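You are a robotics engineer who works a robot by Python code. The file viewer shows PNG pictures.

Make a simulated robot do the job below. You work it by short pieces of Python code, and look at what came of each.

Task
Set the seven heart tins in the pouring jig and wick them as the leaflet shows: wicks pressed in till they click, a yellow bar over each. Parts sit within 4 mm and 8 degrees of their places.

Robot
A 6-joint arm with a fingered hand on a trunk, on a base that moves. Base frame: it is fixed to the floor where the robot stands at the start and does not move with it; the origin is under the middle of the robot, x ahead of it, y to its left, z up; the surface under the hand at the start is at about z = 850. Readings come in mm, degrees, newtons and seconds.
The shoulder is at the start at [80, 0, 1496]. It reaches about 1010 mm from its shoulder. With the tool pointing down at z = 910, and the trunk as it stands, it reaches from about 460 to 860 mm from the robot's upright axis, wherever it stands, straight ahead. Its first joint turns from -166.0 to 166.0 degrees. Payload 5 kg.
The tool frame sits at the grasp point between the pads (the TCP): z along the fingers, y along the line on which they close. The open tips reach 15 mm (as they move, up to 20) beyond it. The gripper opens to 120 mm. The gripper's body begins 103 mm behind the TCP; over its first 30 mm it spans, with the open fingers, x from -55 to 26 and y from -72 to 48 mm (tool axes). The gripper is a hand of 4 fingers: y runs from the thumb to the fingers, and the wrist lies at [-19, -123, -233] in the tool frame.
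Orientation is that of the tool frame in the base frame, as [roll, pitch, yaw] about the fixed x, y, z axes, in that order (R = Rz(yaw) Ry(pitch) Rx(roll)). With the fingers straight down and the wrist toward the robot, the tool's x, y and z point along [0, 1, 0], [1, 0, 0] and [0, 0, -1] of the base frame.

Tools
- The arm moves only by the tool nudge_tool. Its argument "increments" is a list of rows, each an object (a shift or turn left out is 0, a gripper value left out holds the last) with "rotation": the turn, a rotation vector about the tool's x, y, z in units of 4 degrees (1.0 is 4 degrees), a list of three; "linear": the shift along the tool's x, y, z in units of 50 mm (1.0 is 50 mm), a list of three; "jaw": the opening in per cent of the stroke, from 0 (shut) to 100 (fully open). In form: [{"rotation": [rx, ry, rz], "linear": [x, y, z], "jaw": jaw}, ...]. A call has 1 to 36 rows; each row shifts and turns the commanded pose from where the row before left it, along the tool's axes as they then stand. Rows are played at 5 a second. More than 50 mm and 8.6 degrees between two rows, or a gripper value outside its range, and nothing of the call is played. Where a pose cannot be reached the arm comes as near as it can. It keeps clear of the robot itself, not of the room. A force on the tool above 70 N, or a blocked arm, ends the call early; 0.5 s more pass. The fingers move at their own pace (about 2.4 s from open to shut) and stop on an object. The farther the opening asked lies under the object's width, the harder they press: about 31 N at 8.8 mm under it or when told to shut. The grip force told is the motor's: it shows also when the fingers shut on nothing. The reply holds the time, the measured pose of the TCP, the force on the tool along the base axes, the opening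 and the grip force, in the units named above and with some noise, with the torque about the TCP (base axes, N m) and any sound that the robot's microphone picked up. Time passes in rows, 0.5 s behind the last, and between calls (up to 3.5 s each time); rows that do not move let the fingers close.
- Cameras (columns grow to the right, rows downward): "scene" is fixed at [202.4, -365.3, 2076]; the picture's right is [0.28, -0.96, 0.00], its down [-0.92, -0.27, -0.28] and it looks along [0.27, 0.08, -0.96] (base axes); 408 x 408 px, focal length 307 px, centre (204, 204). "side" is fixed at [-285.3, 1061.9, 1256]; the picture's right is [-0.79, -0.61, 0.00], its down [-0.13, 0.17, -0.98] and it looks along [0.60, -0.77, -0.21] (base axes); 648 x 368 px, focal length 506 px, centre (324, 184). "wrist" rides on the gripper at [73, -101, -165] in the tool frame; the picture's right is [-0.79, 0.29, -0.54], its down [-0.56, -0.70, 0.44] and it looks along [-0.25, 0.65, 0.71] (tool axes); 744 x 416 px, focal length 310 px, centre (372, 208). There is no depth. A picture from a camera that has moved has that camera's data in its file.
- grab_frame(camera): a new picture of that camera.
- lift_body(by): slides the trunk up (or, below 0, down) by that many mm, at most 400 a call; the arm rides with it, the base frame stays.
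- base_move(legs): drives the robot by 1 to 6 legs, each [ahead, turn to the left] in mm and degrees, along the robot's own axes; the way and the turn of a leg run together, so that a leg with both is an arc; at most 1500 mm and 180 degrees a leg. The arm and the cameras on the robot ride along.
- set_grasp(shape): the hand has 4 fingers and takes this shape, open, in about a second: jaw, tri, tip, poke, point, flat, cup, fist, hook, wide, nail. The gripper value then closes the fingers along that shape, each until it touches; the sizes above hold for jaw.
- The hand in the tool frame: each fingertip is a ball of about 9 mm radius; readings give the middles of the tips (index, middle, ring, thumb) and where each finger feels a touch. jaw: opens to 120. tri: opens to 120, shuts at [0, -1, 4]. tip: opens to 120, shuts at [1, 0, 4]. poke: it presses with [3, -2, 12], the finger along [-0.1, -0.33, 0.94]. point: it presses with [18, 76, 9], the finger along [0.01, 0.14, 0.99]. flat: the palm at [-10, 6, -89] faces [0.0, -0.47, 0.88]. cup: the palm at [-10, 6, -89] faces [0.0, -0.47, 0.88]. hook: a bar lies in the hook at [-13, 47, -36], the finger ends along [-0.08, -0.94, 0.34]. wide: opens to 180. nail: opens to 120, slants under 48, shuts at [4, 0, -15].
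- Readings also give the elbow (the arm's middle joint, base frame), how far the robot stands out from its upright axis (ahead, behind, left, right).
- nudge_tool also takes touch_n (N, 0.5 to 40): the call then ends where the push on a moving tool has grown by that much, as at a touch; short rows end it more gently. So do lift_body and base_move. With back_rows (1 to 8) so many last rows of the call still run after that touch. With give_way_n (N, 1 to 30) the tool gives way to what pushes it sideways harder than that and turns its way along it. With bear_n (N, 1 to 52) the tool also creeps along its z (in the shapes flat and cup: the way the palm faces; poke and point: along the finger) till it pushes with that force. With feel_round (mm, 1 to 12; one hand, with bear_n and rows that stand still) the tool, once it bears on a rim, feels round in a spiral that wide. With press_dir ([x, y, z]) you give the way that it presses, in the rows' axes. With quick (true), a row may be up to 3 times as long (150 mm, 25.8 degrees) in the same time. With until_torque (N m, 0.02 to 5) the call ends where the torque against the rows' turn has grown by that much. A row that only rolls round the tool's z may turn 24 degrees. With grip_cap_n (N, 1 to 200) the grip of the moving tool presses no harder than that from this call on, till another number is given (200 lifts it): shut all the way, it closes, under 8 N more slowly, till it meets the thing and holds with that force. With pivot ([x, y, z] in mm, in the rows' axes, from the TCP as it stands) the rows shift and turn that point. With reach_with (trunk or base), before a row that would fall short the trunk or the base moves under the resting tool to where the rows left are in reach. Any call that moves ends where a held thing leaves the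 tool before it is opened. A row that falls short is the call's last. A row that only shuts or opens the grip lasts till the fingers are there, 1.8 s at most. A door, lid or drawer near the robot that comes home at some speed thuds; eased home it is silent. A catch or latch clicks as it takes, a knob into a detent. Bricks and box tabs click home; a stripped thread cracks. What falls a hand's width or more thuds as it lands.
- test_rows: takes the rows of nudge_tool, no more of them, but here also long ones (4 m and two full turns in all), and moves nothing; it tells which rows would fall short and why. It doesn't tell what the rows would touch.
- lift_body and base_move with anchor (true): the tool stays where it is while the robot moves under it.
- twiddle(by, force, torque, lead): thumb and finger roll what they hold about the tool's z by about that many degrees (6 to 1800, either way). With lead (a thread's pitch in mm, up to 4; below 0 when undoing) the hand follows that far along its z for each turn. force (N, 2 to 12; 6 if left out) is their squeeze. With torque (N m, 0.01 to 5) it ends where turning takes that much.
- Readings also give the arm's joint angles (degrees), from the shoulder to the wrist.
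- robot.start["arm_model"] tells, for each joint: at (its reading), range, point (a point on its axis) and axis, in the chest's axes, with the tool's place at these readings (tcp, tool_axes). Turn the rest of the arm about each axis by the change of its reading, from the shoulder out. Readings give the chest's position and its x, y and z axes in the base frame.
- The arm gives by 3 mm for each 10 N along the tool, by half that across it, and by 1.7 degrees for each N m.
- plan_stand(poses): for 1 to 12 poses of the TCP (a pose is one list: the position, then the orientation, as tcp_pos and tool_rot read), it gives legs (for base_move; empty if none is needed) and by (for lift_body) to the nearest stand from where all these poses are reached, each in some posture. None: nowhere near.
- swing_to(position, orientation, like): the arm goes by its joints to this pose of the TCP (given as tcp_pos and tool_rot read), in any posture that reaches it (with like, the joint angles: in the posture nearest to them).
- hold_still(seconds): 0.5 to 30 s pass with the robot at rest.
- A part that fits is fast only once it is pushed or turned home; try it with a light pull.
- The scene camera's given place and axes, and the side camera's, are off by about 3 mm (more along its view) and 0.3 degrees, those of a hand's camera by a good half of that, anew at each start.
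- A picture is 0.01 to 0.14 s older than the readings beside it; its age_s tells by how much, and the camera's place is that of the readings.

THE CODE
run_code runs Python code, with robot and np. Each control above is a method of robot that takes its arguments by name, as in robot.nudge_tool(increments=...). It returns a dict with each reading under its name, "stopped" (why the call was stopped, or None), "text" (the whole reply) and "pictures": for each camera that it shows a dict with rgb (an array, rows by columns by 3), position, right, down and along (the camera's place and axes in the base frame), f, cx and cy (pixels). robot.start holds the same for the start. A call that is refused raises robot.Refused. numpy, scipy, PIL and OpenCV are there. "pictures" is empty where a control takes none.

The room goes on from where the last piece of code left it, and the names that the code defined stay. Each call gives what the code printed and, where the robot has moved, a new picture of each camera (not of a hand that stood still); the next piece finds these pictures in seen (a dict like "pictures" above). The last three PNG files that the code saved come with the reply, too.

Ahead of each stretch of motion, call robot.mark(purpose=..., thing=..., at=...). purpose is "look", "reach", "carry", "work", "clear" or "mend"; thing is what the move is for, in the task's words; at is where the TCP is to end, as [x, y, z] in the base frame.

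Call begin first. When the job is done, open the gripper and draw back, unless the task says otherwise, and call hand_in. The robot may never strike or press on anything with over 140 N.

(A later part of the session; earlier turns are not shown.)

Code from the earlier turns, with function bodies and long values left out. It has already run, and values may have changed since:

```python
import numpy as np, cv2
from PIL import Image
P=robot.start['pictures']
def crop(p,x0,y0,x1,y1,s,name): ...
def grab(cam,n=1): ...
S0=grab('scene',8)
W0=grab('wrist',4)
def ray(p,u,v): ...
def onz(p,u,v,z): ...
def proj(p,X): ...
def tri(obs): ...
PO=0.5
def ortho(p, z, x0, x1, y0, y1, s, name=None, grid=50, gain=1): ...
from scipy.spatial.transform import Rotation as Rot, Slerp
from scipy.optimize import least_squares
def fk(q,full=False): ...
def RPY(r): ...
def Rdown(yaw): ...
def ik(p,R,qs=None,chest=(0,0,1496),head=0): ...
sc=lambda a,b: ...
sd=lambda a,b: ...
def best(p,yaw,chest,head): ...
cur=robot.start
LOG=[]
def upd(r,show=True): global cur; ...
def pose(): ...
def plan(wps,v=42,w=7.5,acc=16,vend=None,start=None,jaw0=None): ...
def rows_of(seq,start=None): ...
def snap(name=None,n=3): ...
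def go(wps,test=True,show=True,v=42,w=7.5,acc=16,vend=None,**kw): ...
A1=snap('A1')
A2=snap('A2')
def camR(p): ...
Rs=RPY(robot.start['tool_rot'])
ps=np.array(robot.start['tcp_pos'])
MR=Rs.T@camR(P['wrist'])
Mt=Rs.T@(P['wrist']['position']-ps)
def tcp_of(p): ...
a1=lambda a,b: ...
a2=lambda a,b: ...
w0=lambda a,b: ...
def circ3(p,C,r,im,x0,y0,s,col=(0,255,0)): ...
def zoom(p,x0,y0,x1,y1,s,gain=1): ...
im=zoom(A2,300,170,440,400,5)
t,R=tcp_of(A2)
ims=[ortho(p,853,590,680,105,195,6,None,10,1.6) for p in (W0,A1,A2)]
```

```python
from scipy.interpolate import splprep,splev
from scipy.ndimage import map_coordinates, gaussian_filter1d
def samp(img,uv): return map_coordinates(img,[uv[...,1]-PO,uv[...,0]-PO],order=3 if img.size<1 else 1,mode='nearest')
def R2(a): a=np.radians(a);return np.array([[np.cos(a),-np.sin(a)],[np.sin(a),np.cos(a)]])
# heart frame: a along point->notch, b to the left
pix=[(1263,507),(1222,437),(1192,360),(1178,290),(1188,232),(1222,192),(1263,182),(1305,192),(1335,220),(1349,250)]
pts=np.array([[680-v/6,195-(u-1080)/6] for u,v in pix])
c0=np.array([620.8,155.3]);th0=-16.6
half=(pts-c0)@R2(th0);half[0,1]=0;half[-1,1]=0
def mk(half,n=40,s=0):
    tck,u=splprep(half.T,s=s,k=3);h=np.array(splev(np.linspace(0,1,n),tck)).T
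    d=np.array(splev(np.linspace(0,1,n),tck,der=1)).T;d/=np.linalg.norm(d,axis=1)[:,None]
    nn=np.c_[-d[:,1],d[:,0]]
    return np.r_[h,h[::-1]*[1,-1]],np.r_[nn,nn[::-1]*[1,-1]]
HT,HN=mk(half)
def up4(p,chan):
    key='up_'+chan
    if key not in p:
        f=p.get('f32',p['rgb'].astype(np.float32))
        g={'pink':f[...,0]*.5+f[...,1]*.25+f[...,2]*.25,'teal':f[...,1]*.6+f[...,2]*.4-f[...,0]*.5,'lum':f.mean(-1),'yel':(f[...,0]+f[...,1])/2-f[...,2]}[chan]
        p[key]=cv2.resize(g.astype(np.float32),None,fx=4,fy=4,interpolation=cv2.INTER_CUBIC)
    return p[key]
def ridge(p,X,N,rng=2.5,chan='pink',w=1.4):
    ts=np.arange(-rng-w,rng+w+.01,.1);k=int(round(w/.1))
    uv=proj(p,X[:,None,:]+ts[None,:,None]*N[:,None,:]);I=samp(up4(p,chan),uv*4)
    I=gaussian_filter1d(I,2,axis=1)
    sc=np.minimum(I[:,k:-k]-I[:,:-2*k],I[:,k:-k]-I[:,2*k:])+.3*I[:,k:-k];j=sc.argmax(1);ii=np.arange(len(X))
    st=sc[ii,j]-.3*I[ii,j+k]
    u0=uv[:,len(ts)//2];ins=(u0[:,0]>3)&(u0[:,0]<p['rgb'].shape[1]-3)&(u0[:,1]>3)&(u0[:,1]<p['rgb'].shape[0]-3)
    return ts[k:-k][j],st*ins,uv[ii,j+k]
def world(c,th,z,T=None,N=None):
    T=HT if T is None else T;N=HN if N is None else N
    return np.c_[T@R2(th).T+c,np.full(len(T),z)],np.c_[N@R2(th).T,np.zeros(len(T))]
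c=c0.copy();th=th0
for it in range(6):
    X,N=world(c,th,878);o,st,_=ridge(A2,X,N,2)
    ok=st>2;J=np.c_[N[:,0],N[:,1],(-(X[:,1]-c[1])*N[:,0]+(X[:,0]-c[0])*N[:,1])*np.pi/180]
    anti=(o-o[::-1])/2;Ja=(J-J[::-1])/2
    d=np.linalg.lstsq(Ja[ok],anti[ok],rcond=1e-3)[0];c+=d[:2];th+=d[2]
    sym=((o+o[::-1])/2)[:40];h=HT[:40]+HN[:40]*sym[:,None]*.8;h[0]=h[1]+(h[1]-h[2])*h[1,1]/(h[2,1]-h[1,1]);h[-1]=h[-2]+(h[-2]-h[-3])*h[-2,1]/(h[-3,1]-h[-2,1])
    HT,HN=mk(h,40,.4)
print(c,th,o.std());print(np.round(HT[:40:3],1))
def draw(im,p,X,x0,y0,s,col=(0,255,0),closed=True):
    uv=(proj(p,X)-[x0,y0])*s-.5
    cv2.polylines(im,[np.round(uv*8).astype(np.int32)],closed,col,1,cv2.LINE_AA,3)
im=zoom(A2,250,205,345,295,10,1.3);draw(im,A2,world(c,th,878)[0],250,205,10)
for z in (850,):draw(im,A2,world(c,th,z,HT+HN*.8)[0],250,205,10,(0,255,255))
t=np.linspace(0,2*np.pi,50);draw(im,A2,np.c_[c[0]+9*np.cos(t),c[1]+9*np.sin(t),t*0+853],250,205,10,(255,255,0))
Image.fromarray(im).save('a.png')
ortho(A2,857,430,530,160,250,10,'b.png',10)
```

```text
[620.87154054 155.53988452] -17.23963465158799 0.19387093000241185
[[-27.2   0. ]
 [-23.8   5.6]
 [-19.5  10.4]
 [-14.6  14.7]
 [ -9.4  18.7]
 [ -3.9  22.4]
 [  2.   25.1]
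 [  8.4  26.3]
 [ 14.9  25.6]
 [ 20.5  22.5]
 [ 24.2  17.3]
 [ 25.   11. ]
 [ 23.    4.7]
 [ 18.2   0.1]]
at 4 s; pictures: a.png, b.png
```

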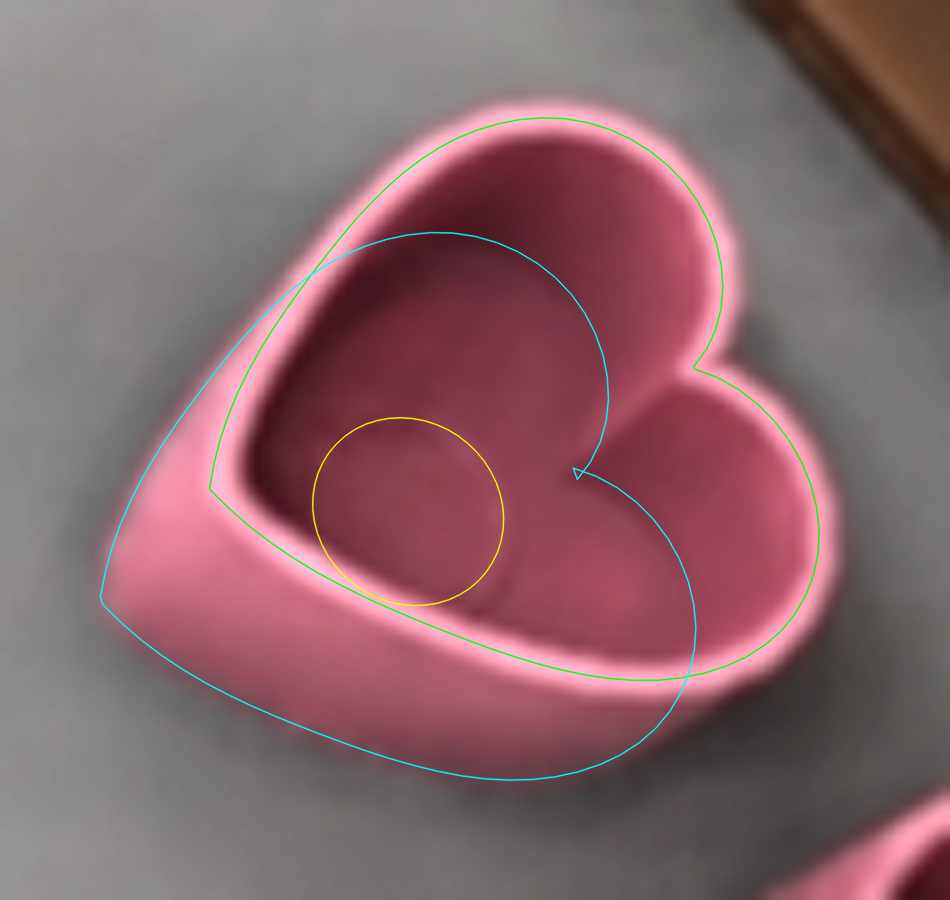

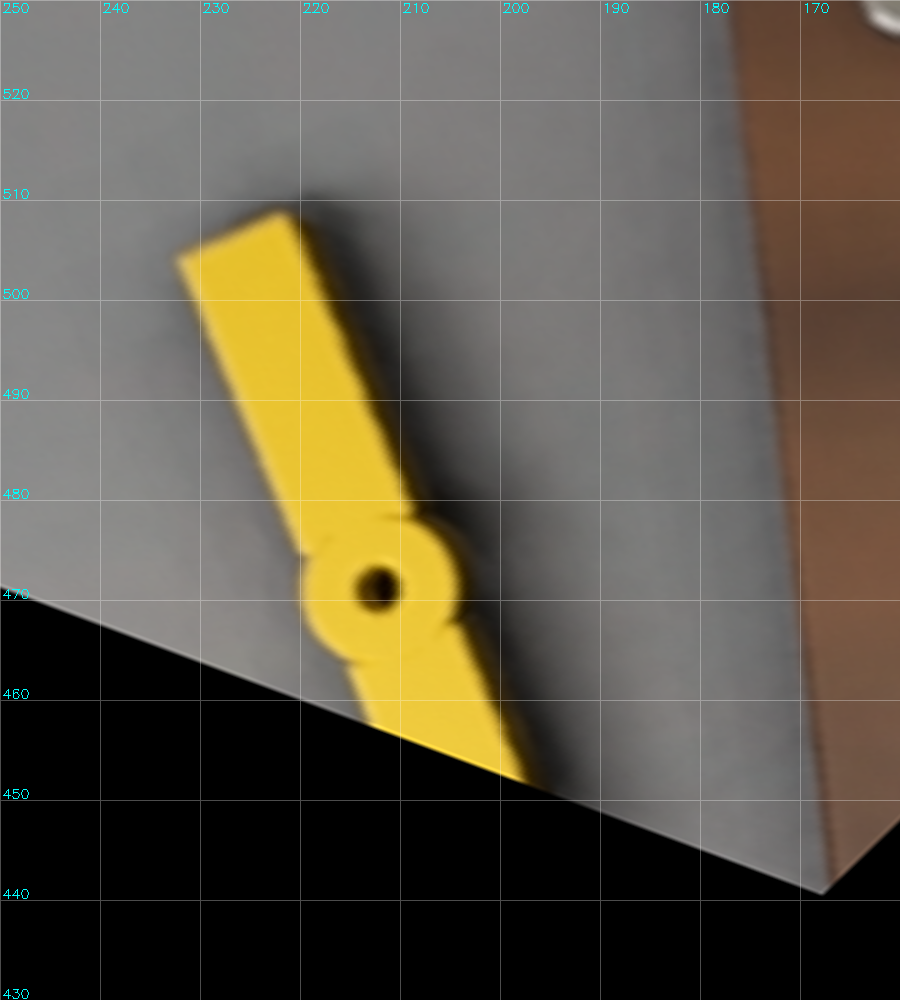

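```python
def edge(p,X,N,rng=2.0,chan='pink',sign=1):
    ts=np.arange(-rng-.5,rng+.51,.1)
    uv=proj(p,X[:,None,:]+ts[None,:,None]*N[:,None,:]);I=samp(up4(p,chan),uv*4)
    G=sign*gaussian_filter1d(I,2.5,axis=1,order=1,mode='nearest')[:,5:-5]*10;j=G.argmax(1);ii=np.arange(len(X))
    u0=uv[:,len(ts)//2];ins=(u0[:,0]>3)&(u0[:,0]<p['rgb'].shape[1]-3)&(u0[:,1]>3)&(u0[:,1]<p['rgb'].shape[0]-3)&(j>0)&(j<G.shape[1]-1)
    return ts[5:-5][j],G[ii,j]*ins,uv[ii,j+5]
HT,HN=mk(half);h=HT[:40]-HN[:40]*.9;h=h[h[:,1]>.3];HT,HN=mk(np.r_[[[-25,0]],h[1:-1],[[16.3,0]]],40,.3)
c=c0.copy();th=th0
for it in range(8):
    X,N=world(c,th,878);o,st,_=edge(A2,X,N,1.5)
    ok=st>5;J=np.c_[N[:,0],N[:,1],(-(X[:,1]-c[1])*N[:,0]+(X[:,0]-c[0])*N[:,1])*np.pi/180]
    ok=ok&ok[::-1];o=o*ok
    anti=(o-o[::-1])/2;Ja=(J-J[::-1])/2
    d=np.linalg.lstsq(Ja[ok],anti[ok],rcond=1e-2)[0];c+=d[:2];th+=d[2]
    sym=((o+o[::-1])/2)[:40];h=HT[:40]+HN[:40]*sym[:,None]*.8;h[0]=h[1]+(h[1]-h[2])*h[1,1]/(h[2,1]-h[1,1]);h[-1]=h[-2]+(h[-2]-h[-3])*h[-2,1]/(h[-3,1]-h[-2,1])
    HT,HN=mk(h,40,.3)
print(c,th,o.std(),st.round());print(np.round(HT[:40:3],1))
im=zoom(A2,250,205,345,295,10,1.3);draw(im,A2,world(c,th,878)[0],250,205,10);draw(im,A2,world(c,th,878,HT+HN*1.8)[0],250,205,10,(0,0,255))
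draw(im,A2,world(c,th,850,HT+HN*1.8)[0],250,205,10,(0,255,255))
Image.fromarray(im).save('a.png')
def fit_heart(p,c,th,z,T=None,N=None,chan='pink',sign=1,rngs=(4,3,2,1.2,1),minst=6,mask=None,freez=False):
    c=np.array(c,float)
    for rng in rngs:
        X,Nn=world(c,th,z,T,N);o,st,uv=edge(p,X,Nn,rng,chan,sign)
        ok=st>minst
        if mask is not None: ok&=mask(p,uv)
        J=np.c_[Nn[:,0],Nn[:,1],(-(X[:,1]-c[1])*Nn[:,0]+(X[:,0]-c[0])*Nn[:,1])*np.pi/180]
        if freez:
            d=X-p['position'];J=np.c_[J,-(d[:,0]*Nn[:,0]+d[:,1]*Nn[:,1])/d[:,2]]
        s=least_squares(lambda d:(J@d-o)[ok],np.zeros(J.shape[1]),loss='cauchy',f_scale=.12*rng+.1)
        c=c+s.x[:2];th+=s.x[2]
        if freez: z+=s.x[3]
    good=np.abs(s.fun)<.5
    return dict(c=c,th=th,z=z,n=int(good.sum()),rms=float(np.sqrt(np.mean(s.fun[good]**2))),uv=uv[ok][good],idx=np.where(ok)[0][good])
def sh(f): return f"c {np.round(f['c'],2)} th {f['th']:.2f} z {f['z']:.1f} n {f['n']} rms {f['rms']:.2f}"
for p in (W0,A1,A2):
    print(sh(fit_heart(p,c,th,878)),'|',sh(fit_heart(p,c,th,878,freez=True)))
T1=(c.copy(),th)
```

```text
[620.81610851 155.35369002] -17.102143704166743 0.20826290476222611 [57. 71. 79. 78. 79. 77. 82. 82. 78. 70. 72. 77. 70. 63. 65. 64. 70. 72.
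 61. 59. 63. 63. 64. 58. 57. 49. 50. 48. 43. 39. 35. 37. 35. 40. 37. 41.
 41. 40. 38. 11. 19. 46. 48. 46. 45. 43. 33. 29. 25. 30. 32. 34. 36. 38.
 42. 43. 42. 44. 47. 51. 57. 57. 55. 53. 60. 56. 60. 60. 64. 58. 56. 60.
 63. 65. 69. 71. 81. 72. 72. 56.]
[[-25.4  -0.1]
 [-21.8   5.2]
 [-17.7   9.8]
 [-13.1  13.9]
 [ -8.1  17.8]
 [ -2.9  21.3]
 [  2.8  23.8]
 [  8.9  25. ]
 [ 15.2  24.2]
 [ 20.4  21. ]
 [ 23.5  15.7]
 [ 23.5   9.6]
 [ 20.8   3.9]
 [ 15.8   0.1]]
c [619.57 154.41] th -17.08 z 878.0 n 44 rms 0.25 | c [620.17 153.56] th -17.29 z 873.8 n 49 rms 0.23
c [619.92 155.93] th -16.92 z 878.0 n 75 rms 0.23 | c [621.09 156.1 ] th -16.91 z 875.5 n 77 rms 0.16
c [620.84 155.36] th -17.28 z 878.0 n 76 rms 0.14 | c [620.82 155.36] th -17.28 z 878.0 n 76 rms 0.14
at 4 s; pictures: a.png
```

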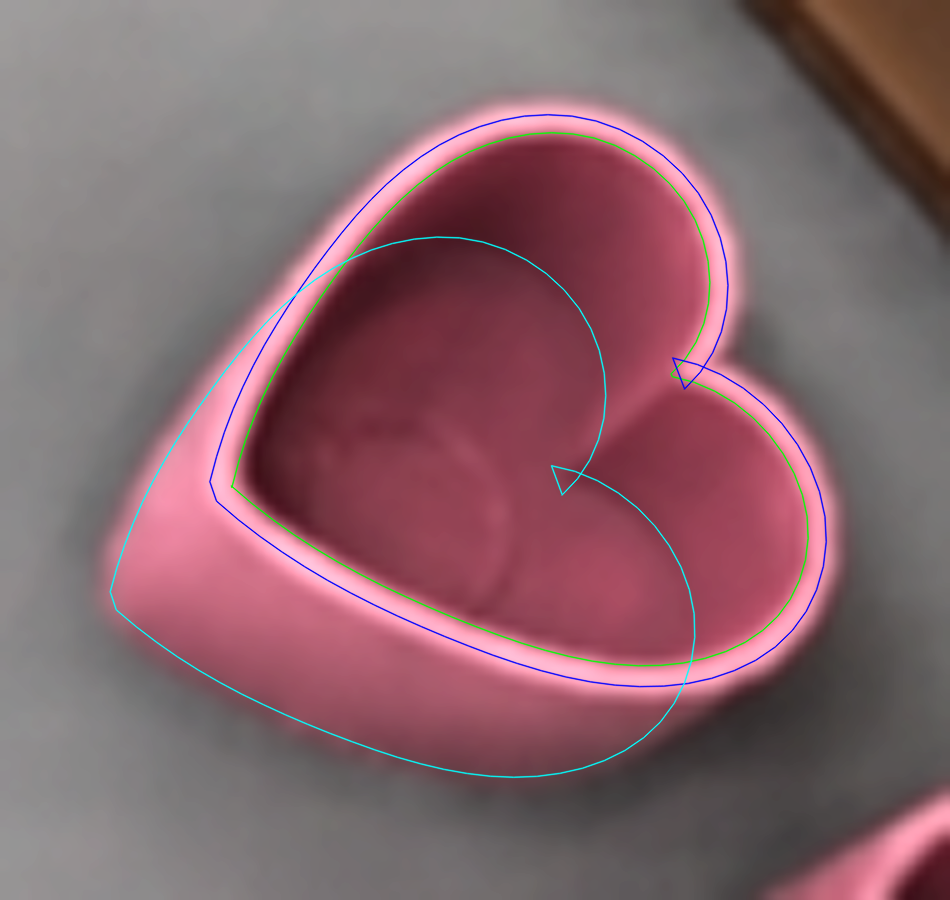

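```python
def pose():
    p=robot.grab_frame(camera='wrist')['pictures']['wrist'];t,R=tcp_of(p)
    u,_,v=np.linalg.svd(R);return t,u@v
def snap(name=None,n=3):
    p=grab('wrist',n);p['tcp']=tcp_of(p);p['name']=name;p['open']=cur['opening'];p['read']=(cur['tcp_pos'],cur['tool_rot']);LOG.append(p);return p
def tin_grasp(c,th,side=1,ang=48):
    g=c+R2(th)@np.array([2.6,2.5*side]);return g,90+th+side*ang
def grip(mm,n=1,**kw):
    return upd(robot.nudge_tool(increments=[{'jaw':mm/1.2}]+[{} for _ in range(n-1)],**kw))
g,yaw=tin_grasp(*T1);print(g,yaw)
robot.mark(purpose='reach',thing='heart tin 1',at=[g[0],g[1],875.5])
go([((g[0],g[1],912),yaw,22,66),((g[0],g[1],875.5),yaw,0,66)],vend=6)
B0=snap('t1 pre')
crop(B0,260,170,460,380,5,'a.png')
D=grab('side',4);crop(D,200,110,340,250,7,'b.png')
```

```text
[624.03633196 156.97854723] 120.89785629583326
t 5.8 p [623.3, 155.7, 873.7] rot [-179.9, 0.1, 120.9] F [-0.2, 0.4, 0.6] open 65.1 g 0.1 stop None
   | joints allow a turn about the tool's z of: [170.0, -120.0]
   rows 7 err [-0.7 -1.3 -1.8]
at 6 s; pictures: scene, wrist, side, a.png, b.png
```

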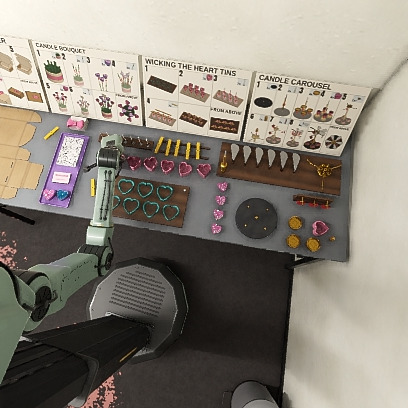

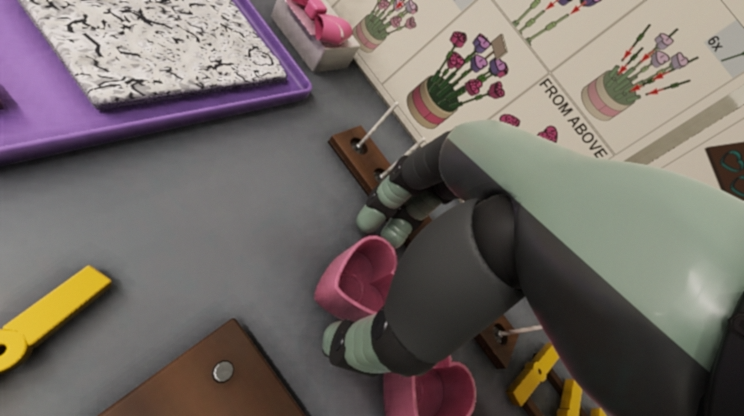

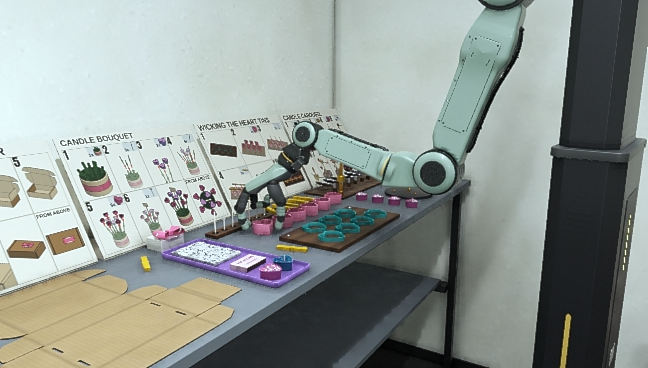

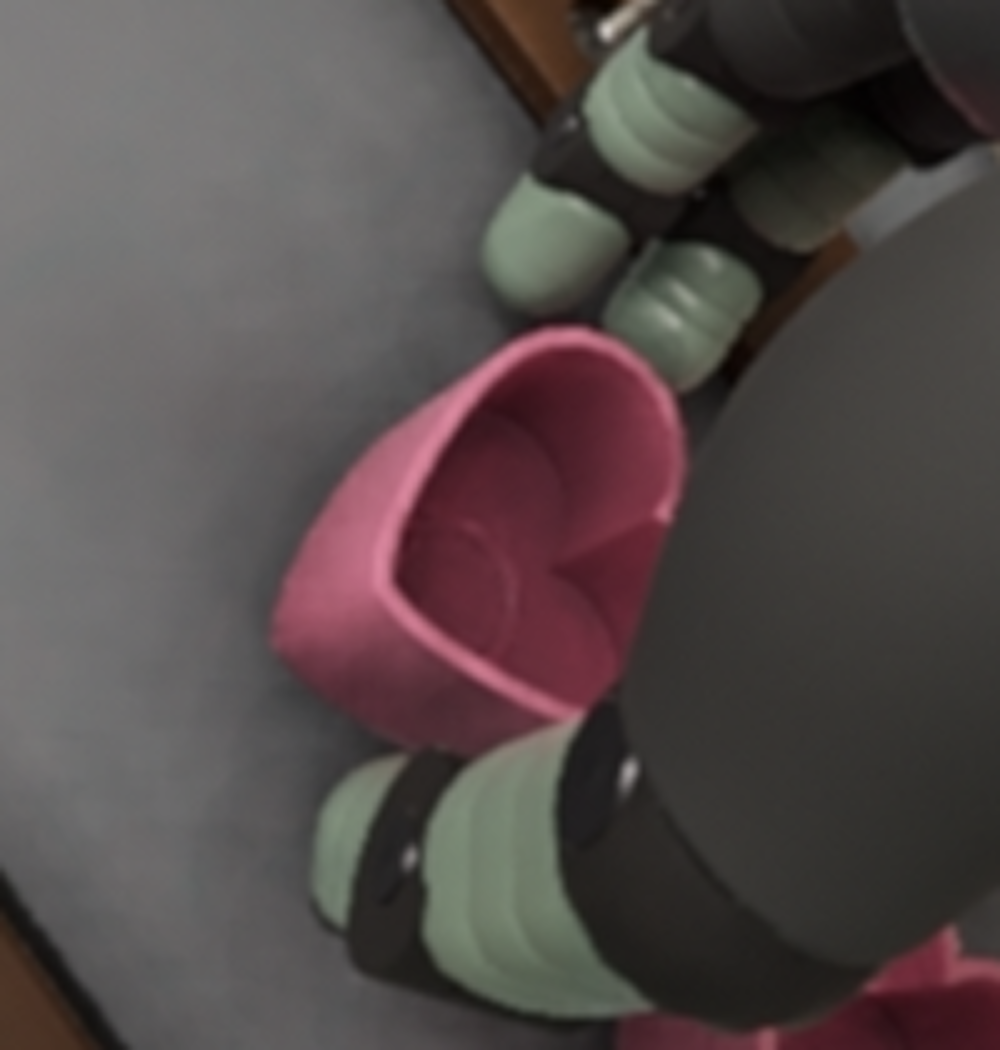

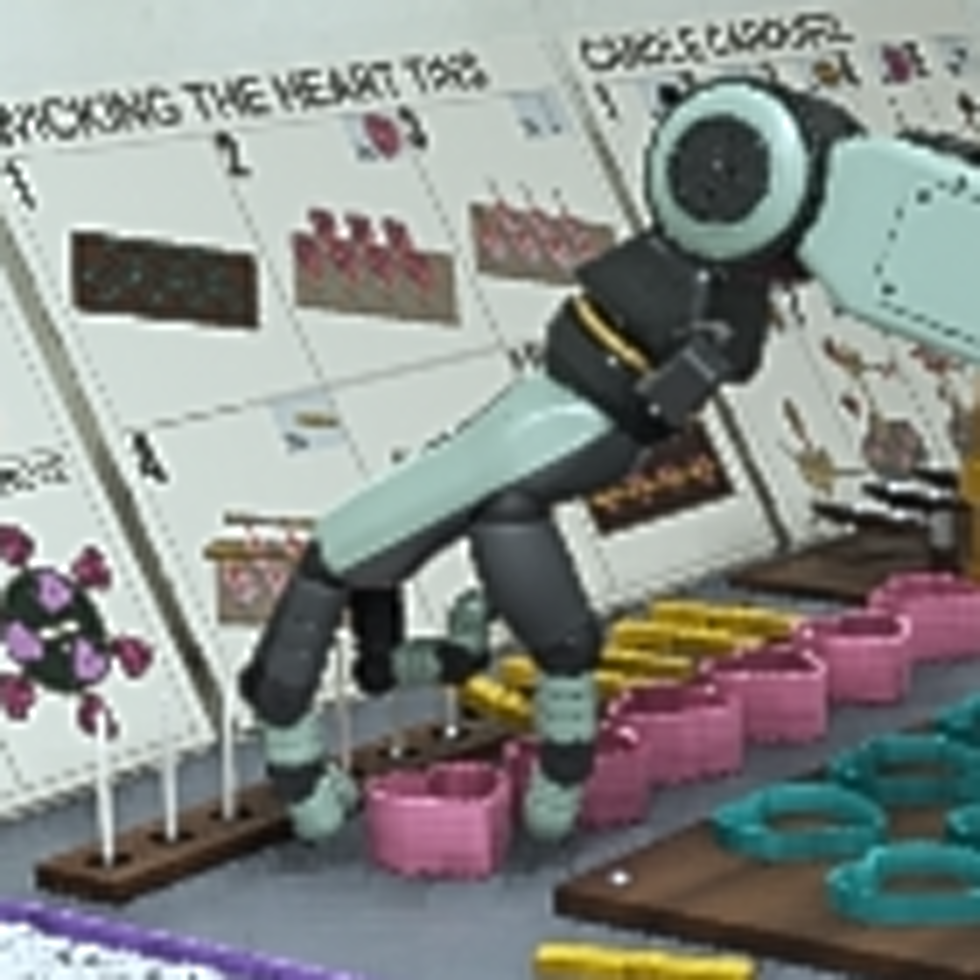

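```python
def hmask(p,uv):
    # false where the hand hides the view (thumb and palm)
    poly=np.array([(744,416),(744,195),(485,115),(445,135),(440,210),(408,235),(392,270),(380,305),(345,318),(345,380),(420,385),(520,305),(585,416)],np.float32)
    return np.array([cv2.pointPolygonTest(poly,(float(u),float(v)),False)<0 for u,v in uv])
print(pose()[0]);print(sh(fit_heart(B0,*T1,878,mask=hmask)),sh(fit_heart(B0,*T1,878,mask=hmask,freez=True)))
grip(36,2,grip_cap_n=12);print(cur['text'])
B1=snap('t1 gripped');print(sh(fit_heart(B1,*T1,878,mask=hmask)))
crop(B1,260,170,460,380,5,'a.png')
```

```text
[623.2041238  157.11681973 874.19595485]
c [620.57 154.6 ] th -17.03 z 878.0 n 45 rms 0.24 c [619.21 154.52] th -16.67 z 879.7 n 47 rms 0.16
t 7.3 p [623.2, 155.6, 873.7] rot [-179.9, 0.2, 120.9] F [0.8, 0.4, -0.2] open 44.2 g 11.5 stop None
   | mean force: [-0.14, 0.02, 0.01]
   | touch: [[7.8, 23.4, 5.1], [-9.9, 26.0, 4.6], -, [0.8, -24.9, 2.5]]
   | joints allow a turn about the tool's z of: [170.0, -120.0]
clock: 7.3
tcp_pos: [623.2, 155.6, 873.7]
tool_rot: [-179.9, 0.2, 120.9]
wrist_force: [0.8, 0.4, -0.2]
mean force: [-0.14, 0.02, 0.01]
ft_torque: [-0.03, 0.01, 0.0]
opening: 44.2
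grasp_force: 11.5
shape: tri
fingertips: [[11.2, 30.3, 4.1], [-11.7, 32.6, 5.1], [-32.6, -6.6, -73.9], [0.0, -32.0, 2.7]]
touch: [[7.8, 23.4, 5.1], [-9.9, 26.0, 4.6], -, [0.8, -24.9, 2.5]]
joint angles: [-9.8, 11.3, 0.0, 95.0, 13.0, -71.7, -21.3]
elbow: [195.2, 20.5, 1047.2]
joints allow a turn about the tool's z of: [170.0, -120.0]
trunk travel left (down, up): [-720.0, 120.0]
robot x, y, heading: [-0.0, 0.5, 0.1]
stands out: [700.0, 296.0, 338.0, 338.0]
chest position: [1.2, -0.6, 1440.3]
chest axes: [[1.0, 0.0, -0.0001], [0.0, 1.0, 0.0], [0.0001, 0.0, 1.0]]
c [621.09 154.81] th -18.43 z 878.0 n 38 rms 0.15
at 7 s; pictures: scene, wrist, side, a.png
```

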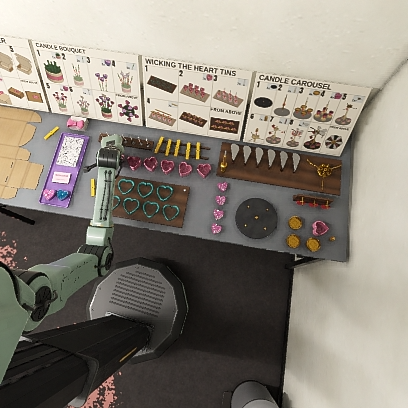

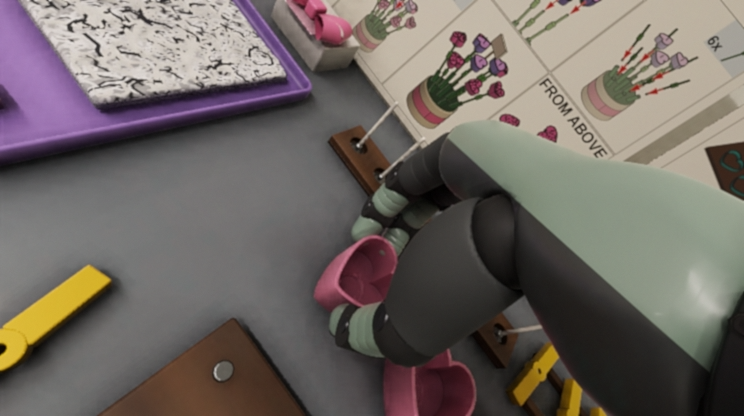

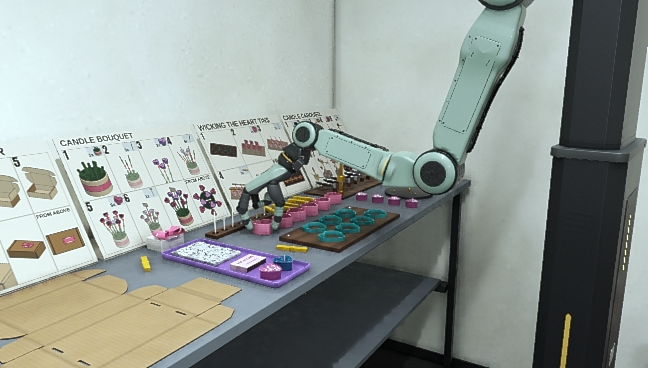

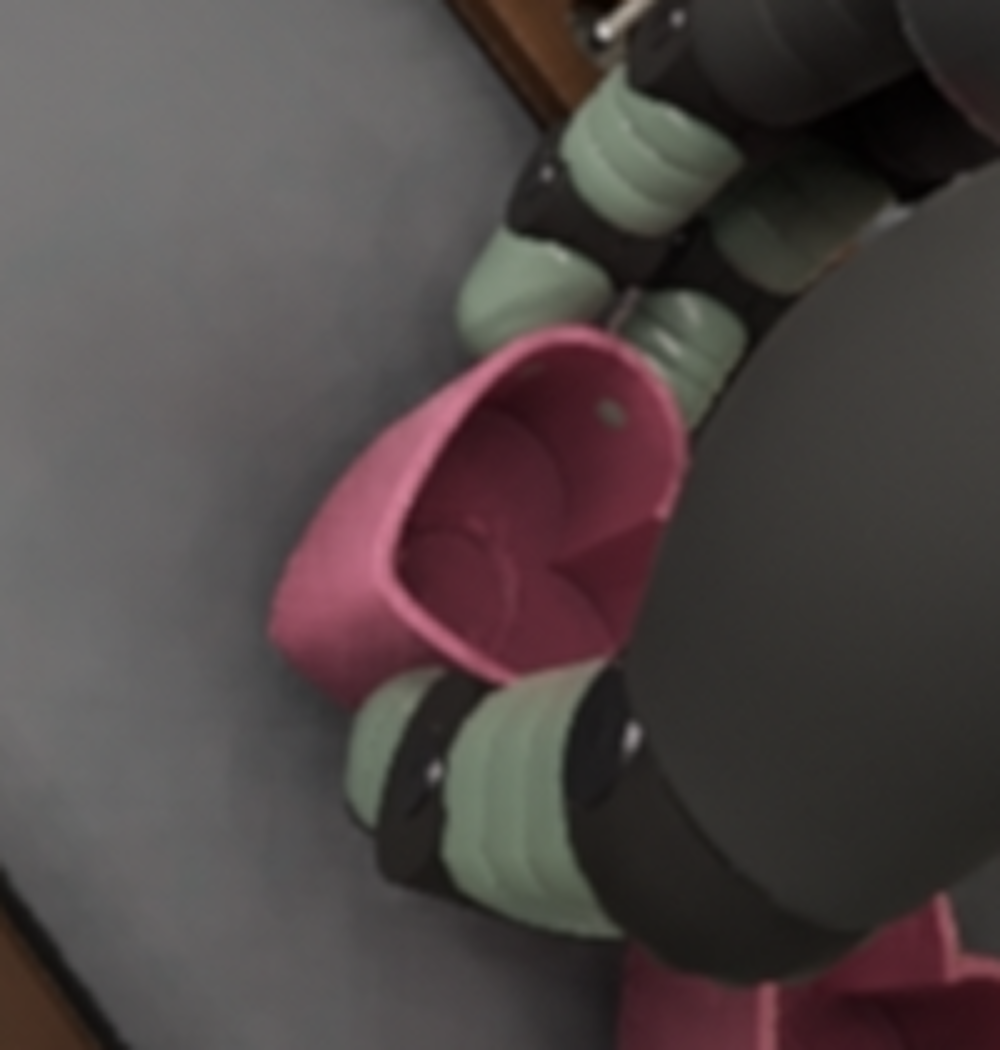

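```python
p,R=pose()
robot.mark(purpose='carry',thing='heart tin 1',at=[461,-135,885])
go([(p+[0,0,48],R,25),((500,-40,925),140,60),((461,-135,915),145.5,0)])
C0=snap('t1 hover');print(C0['tcp'][0],cur['joint angles'])
crop(C0,0,0,744,416,2,'a.png')
ortho(C0,870,370,600,-200,180,4,'b.png',20)
```

```text
t 10.5 p [463.0, -137.0, 917.2] rot [179.9, 0.2, 145.7] F [-0.3, 0.2, -0.3] open 35.5 g 0.0 stop stopped in row 12: the held thing left the tool; the commanded pose is now the measured one
   | joints allow a turn about the tool's z of: [150.0, 0.0]
   | stopped in row 12: the held thing left the tool; the commanded pose is now the measured one
   rows 12 err [ 2.  -2.   2.2]
[ 463.47354408 -135.13280028  916.87536086] [37.1, 6.9, 0.0, 108.1, 40.2, -111.1, -76.7]
at 11 s; pictures: scene, wrist, side, a.png, b.png
```

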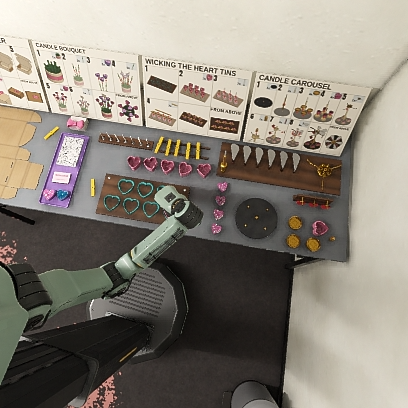

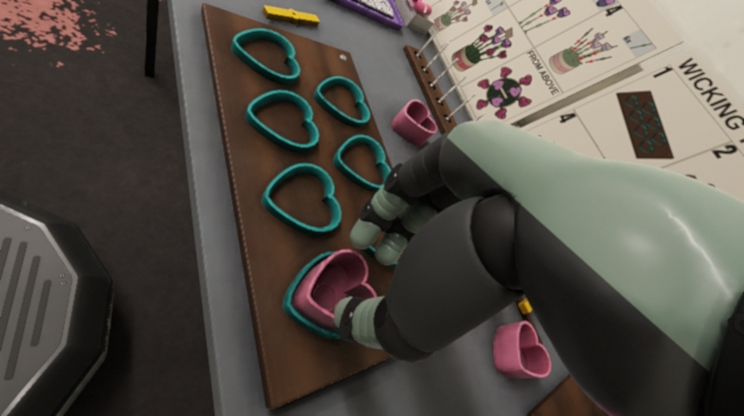

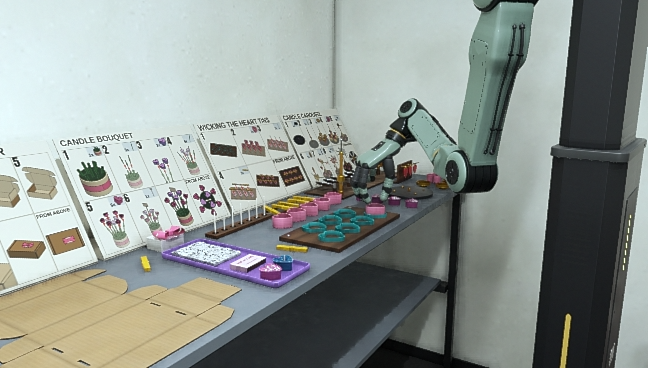

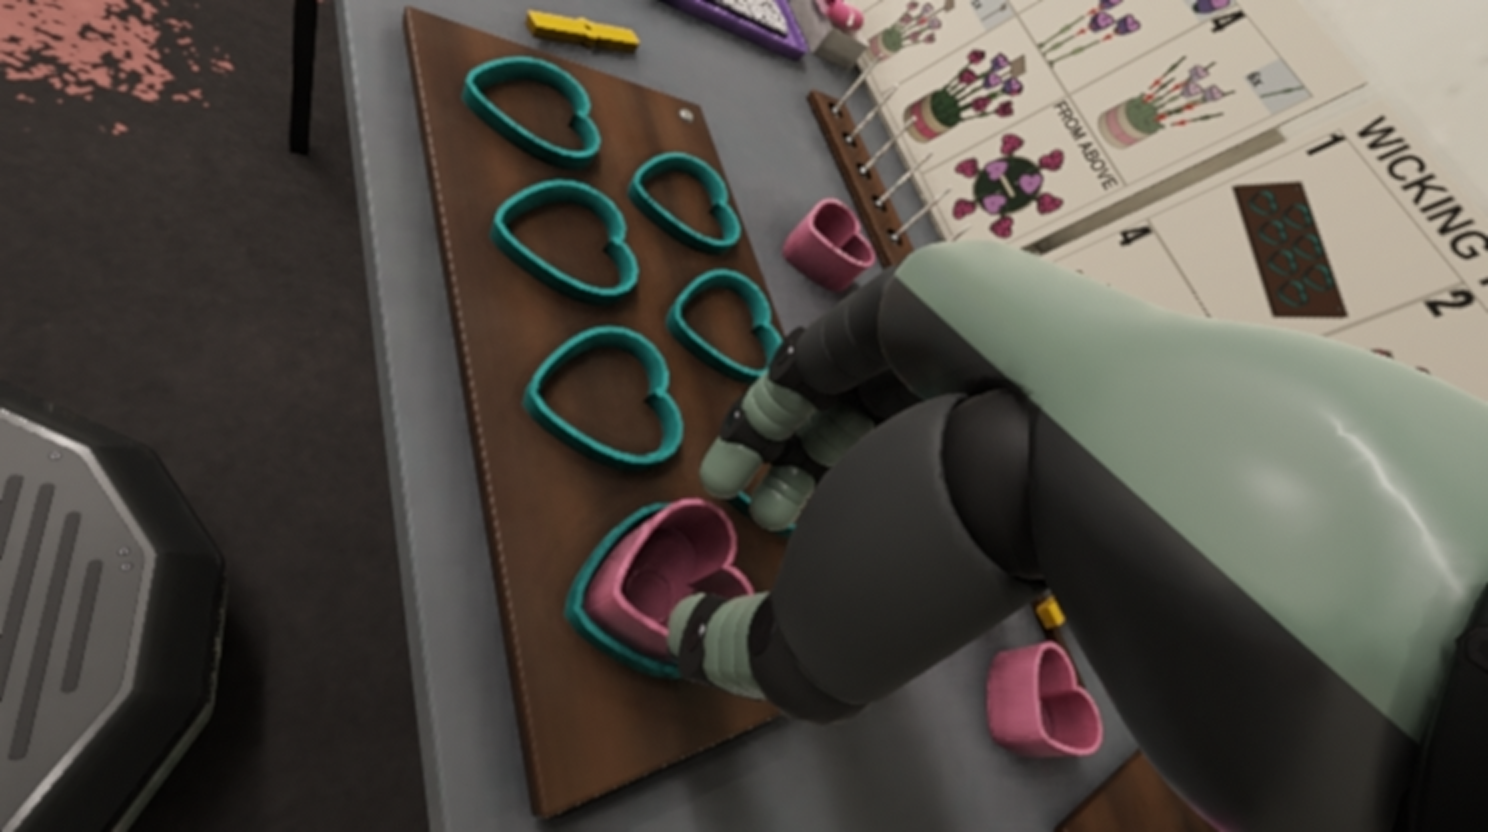

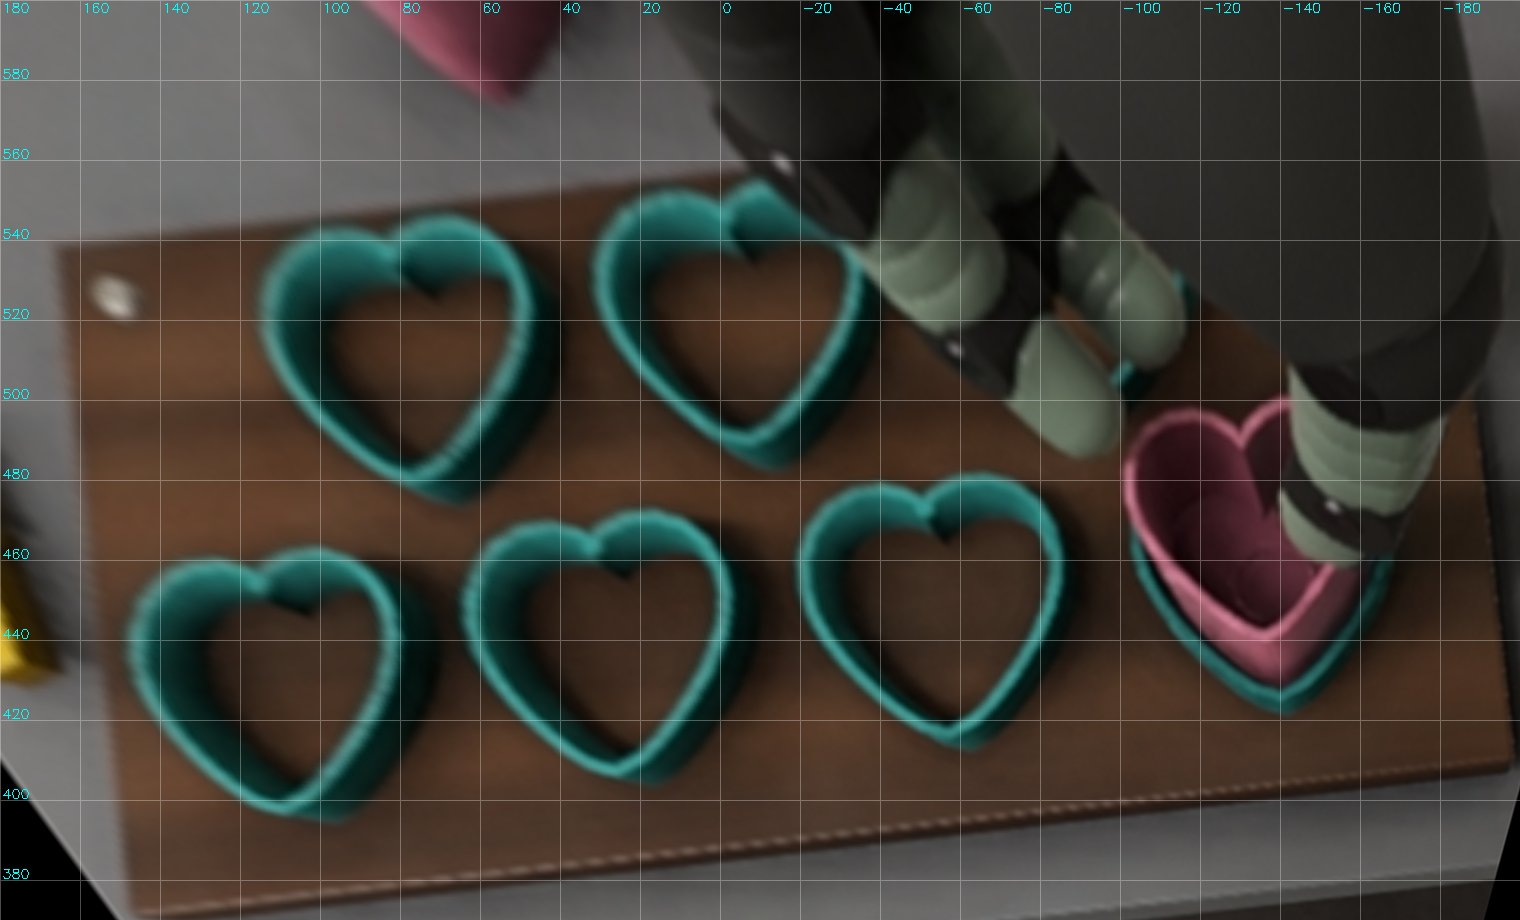

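```python
print(cur['text'])
D=grab('side',6);crop(D,340,160,420,230,14,'a.png')
im=zoom(C0,270,215,410,355,7,1.4)
f=fit_heart(C0,(461,-133),6,895,mask=hmask,freez=True,rngs=(6,5,4,3,2,1,1));print(sh(f))
draw(im,C0,world(f['c'],f['th'],f['z'])[0],270,215,7)
Image.fromarray(im).save('b.png')
```

```text
clock: 10.5
tcp_pos: [463.0, -137.0, 917.2]
tool_rot: [179.9, 0.2, 145.7]
wrist_force: [-0.3, 0.2, -0.3]
ft_torque: [0.02, 0.01, -0.02]
opening: 35.5
grasp_force: 0.0
shape: tri
fingertips: [[11.3, 26.1, 3.2], [-11.3, 27.4, 4.4], [-33.5, -8.1, -67.1], [-0.5, -27.9, 2.5]]
joint angles: [37.1, 6.9, 0.0, 108.1, 40.2, -111.1, -76.7]
elbow: [149.6, -51.7, 1042.1]
joints allow a turn about the tool's z of: [150.0, 0.0]
trunk travel left (down, up): [-720.0, 120.0]
robot x, y, heading: [-0.0, 0.5, 0.1]
stands out: [532.0, 296.0, 338.0, 338.0]
chest position: [1.1, -0.8, 1440.3]
chest axes: [[1.0, 0.0, 0.0], [0.0, 1.0, 0.0001], [0.0, -0.0001, 1.0]]
stopped in row 12: the held thing left the tool; the commanded pose is now the measured one
c [ 466.82 -130.93] th -12.30 z 891.1 n 15 rms 0.21
at 11 s; pictures: a.png, b.png
```

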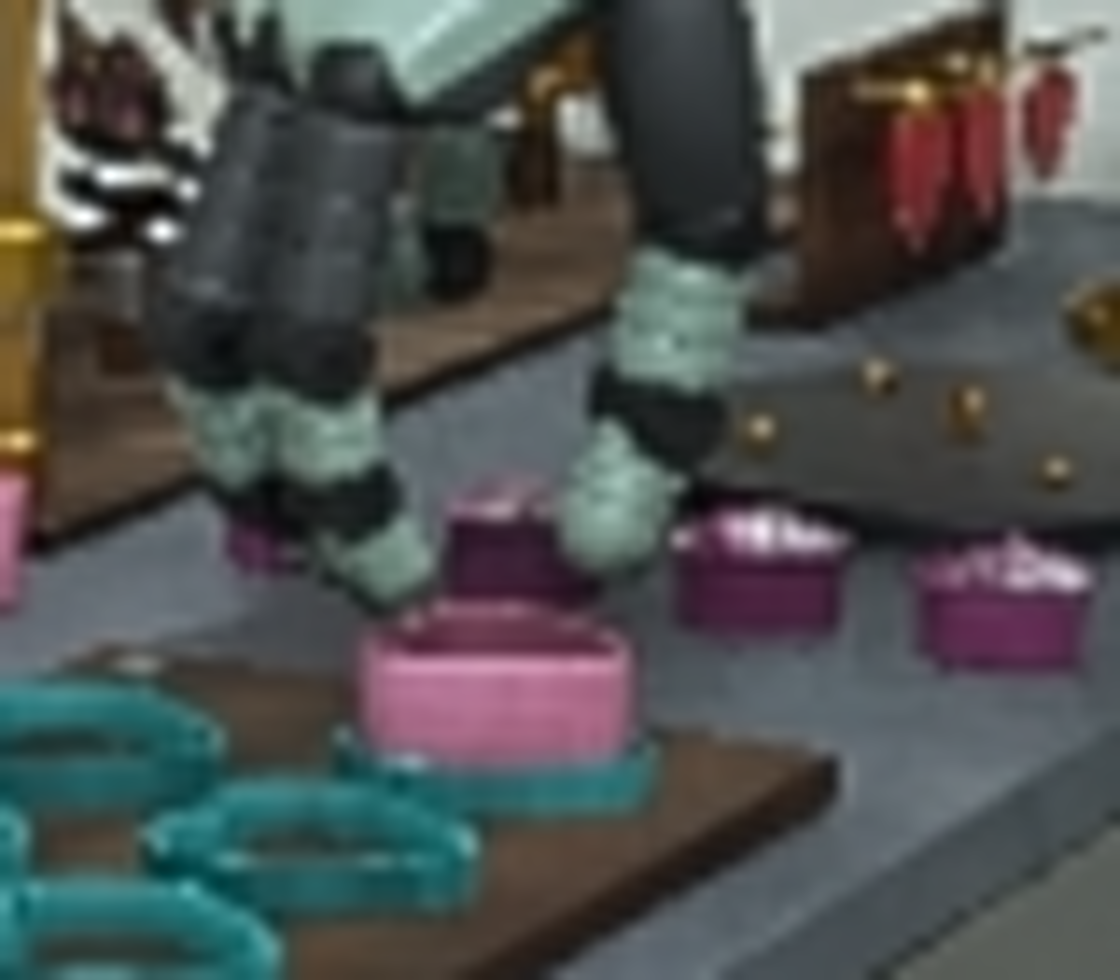

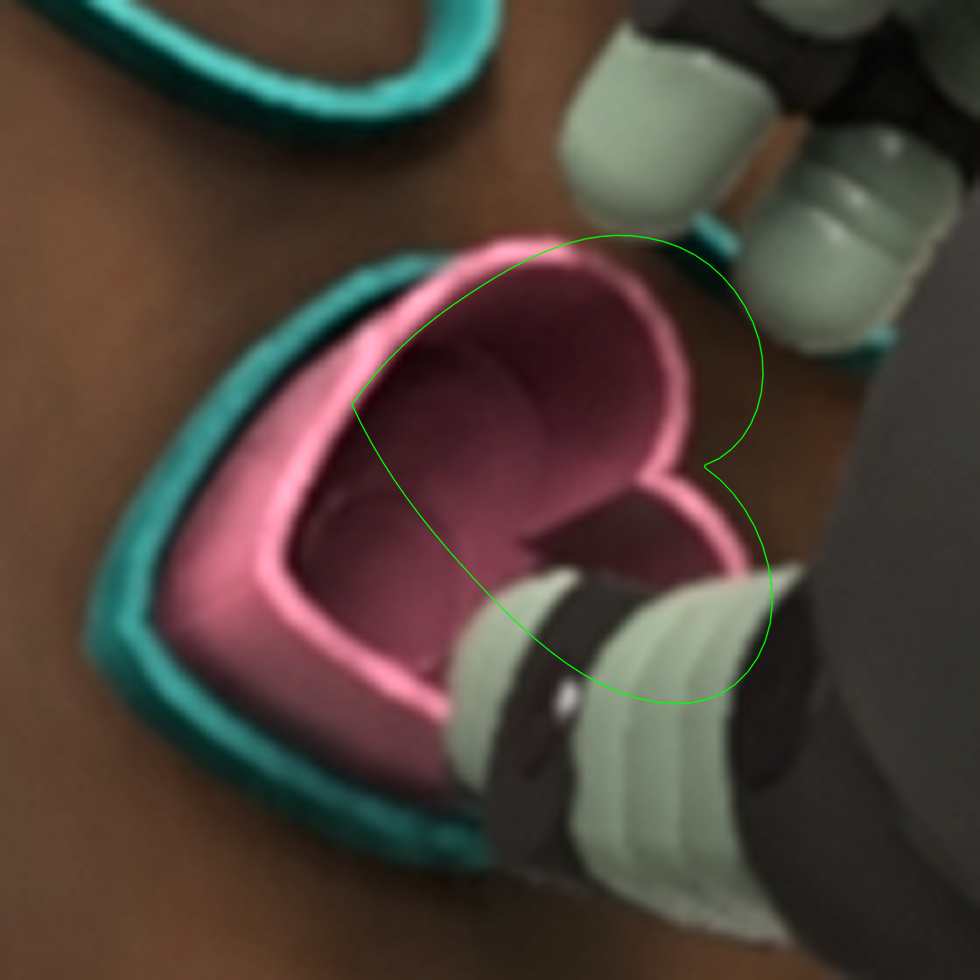

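```python
def search_heart(p,c,th,z,dc=8,dth=12,T=None,N=None,chan='pink',sign=1,mask=hmask,step=1.0,ths=3):
    best=None;U=up4(p,chan)
    off=np.array([(a,b,0) for a in np.arange(-dc,dc+.1,step) for b in np.arange(-dc,dc+.1,step)])
    for t in np.arange(th-dth,th+dth+.1,ths):
        X,Nn=world(np.array(c,float),t,z,T,N);m=mask(p,proj(p,X)) if mask else np.ones(len(X),bool)
        X=X[m];Nn=Nn[m]
        s=np.clip(sign*(samp(U,proj(p,X[None]+off[:,None]+Nn[None])*4)-samp(U,proj(p,X[None]+off[:,None]-Nn[None])*4)),-20,40).mean(1)
        j=s.argmax()
        if best is None or s[j]>best[0]: best=(s[j],np.array(c)+off[j,:2],t)
    return best
s,c,th=search_heart(C0,(458,-135),6,888);print(s,c,th)
f=fit_heart(C0,c,th,888,mask=hmask,rngs=(2,1.5,1,1));print(sh(f))
f2=fit_heart(C0,c,th,888,mask=hmask,rngs=(2,1.5,1,1),freez=True);print(sh(f2))
im=zoom(C0,270,215,410,355,7,1.4);draw(im,C0,world(f['c'],f['th'],f['z'])[0],270,215,7);Image.fromarray(im).save('b.png')
S=grab('scene',6)
Image.fromarray(np.vstack([zoom(S0,95,128,225,182,8),zoom(S,95,128,225,182,8)])).save('a.png')
im=ortho(C0,870,405,495,-100,-10,10,None,10,1.3)
X=world(np.array([449,-53.]),6.5,870,HT+HN*6)[0]
cv2.polylines(im,[np.round(np.c_[(-10-X[:,1])*10,(495-X[:,0])*10]).astype(np.int32)],True,(255,0,0),1,cv2.LINE_AA)
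Image.fromarray(im).save('c.png')
```

```text
32.15183 [ 459. -136.] 6.0
c [ 459.4  -136.06] th 6.34 z 888.0 n 47 rms 0.17
c [ 456.87 -137.6 ] th 7.59 z 891.9 n 57 rms 0.17
at 11 s; pictures: b.png, a.png, c.png
```

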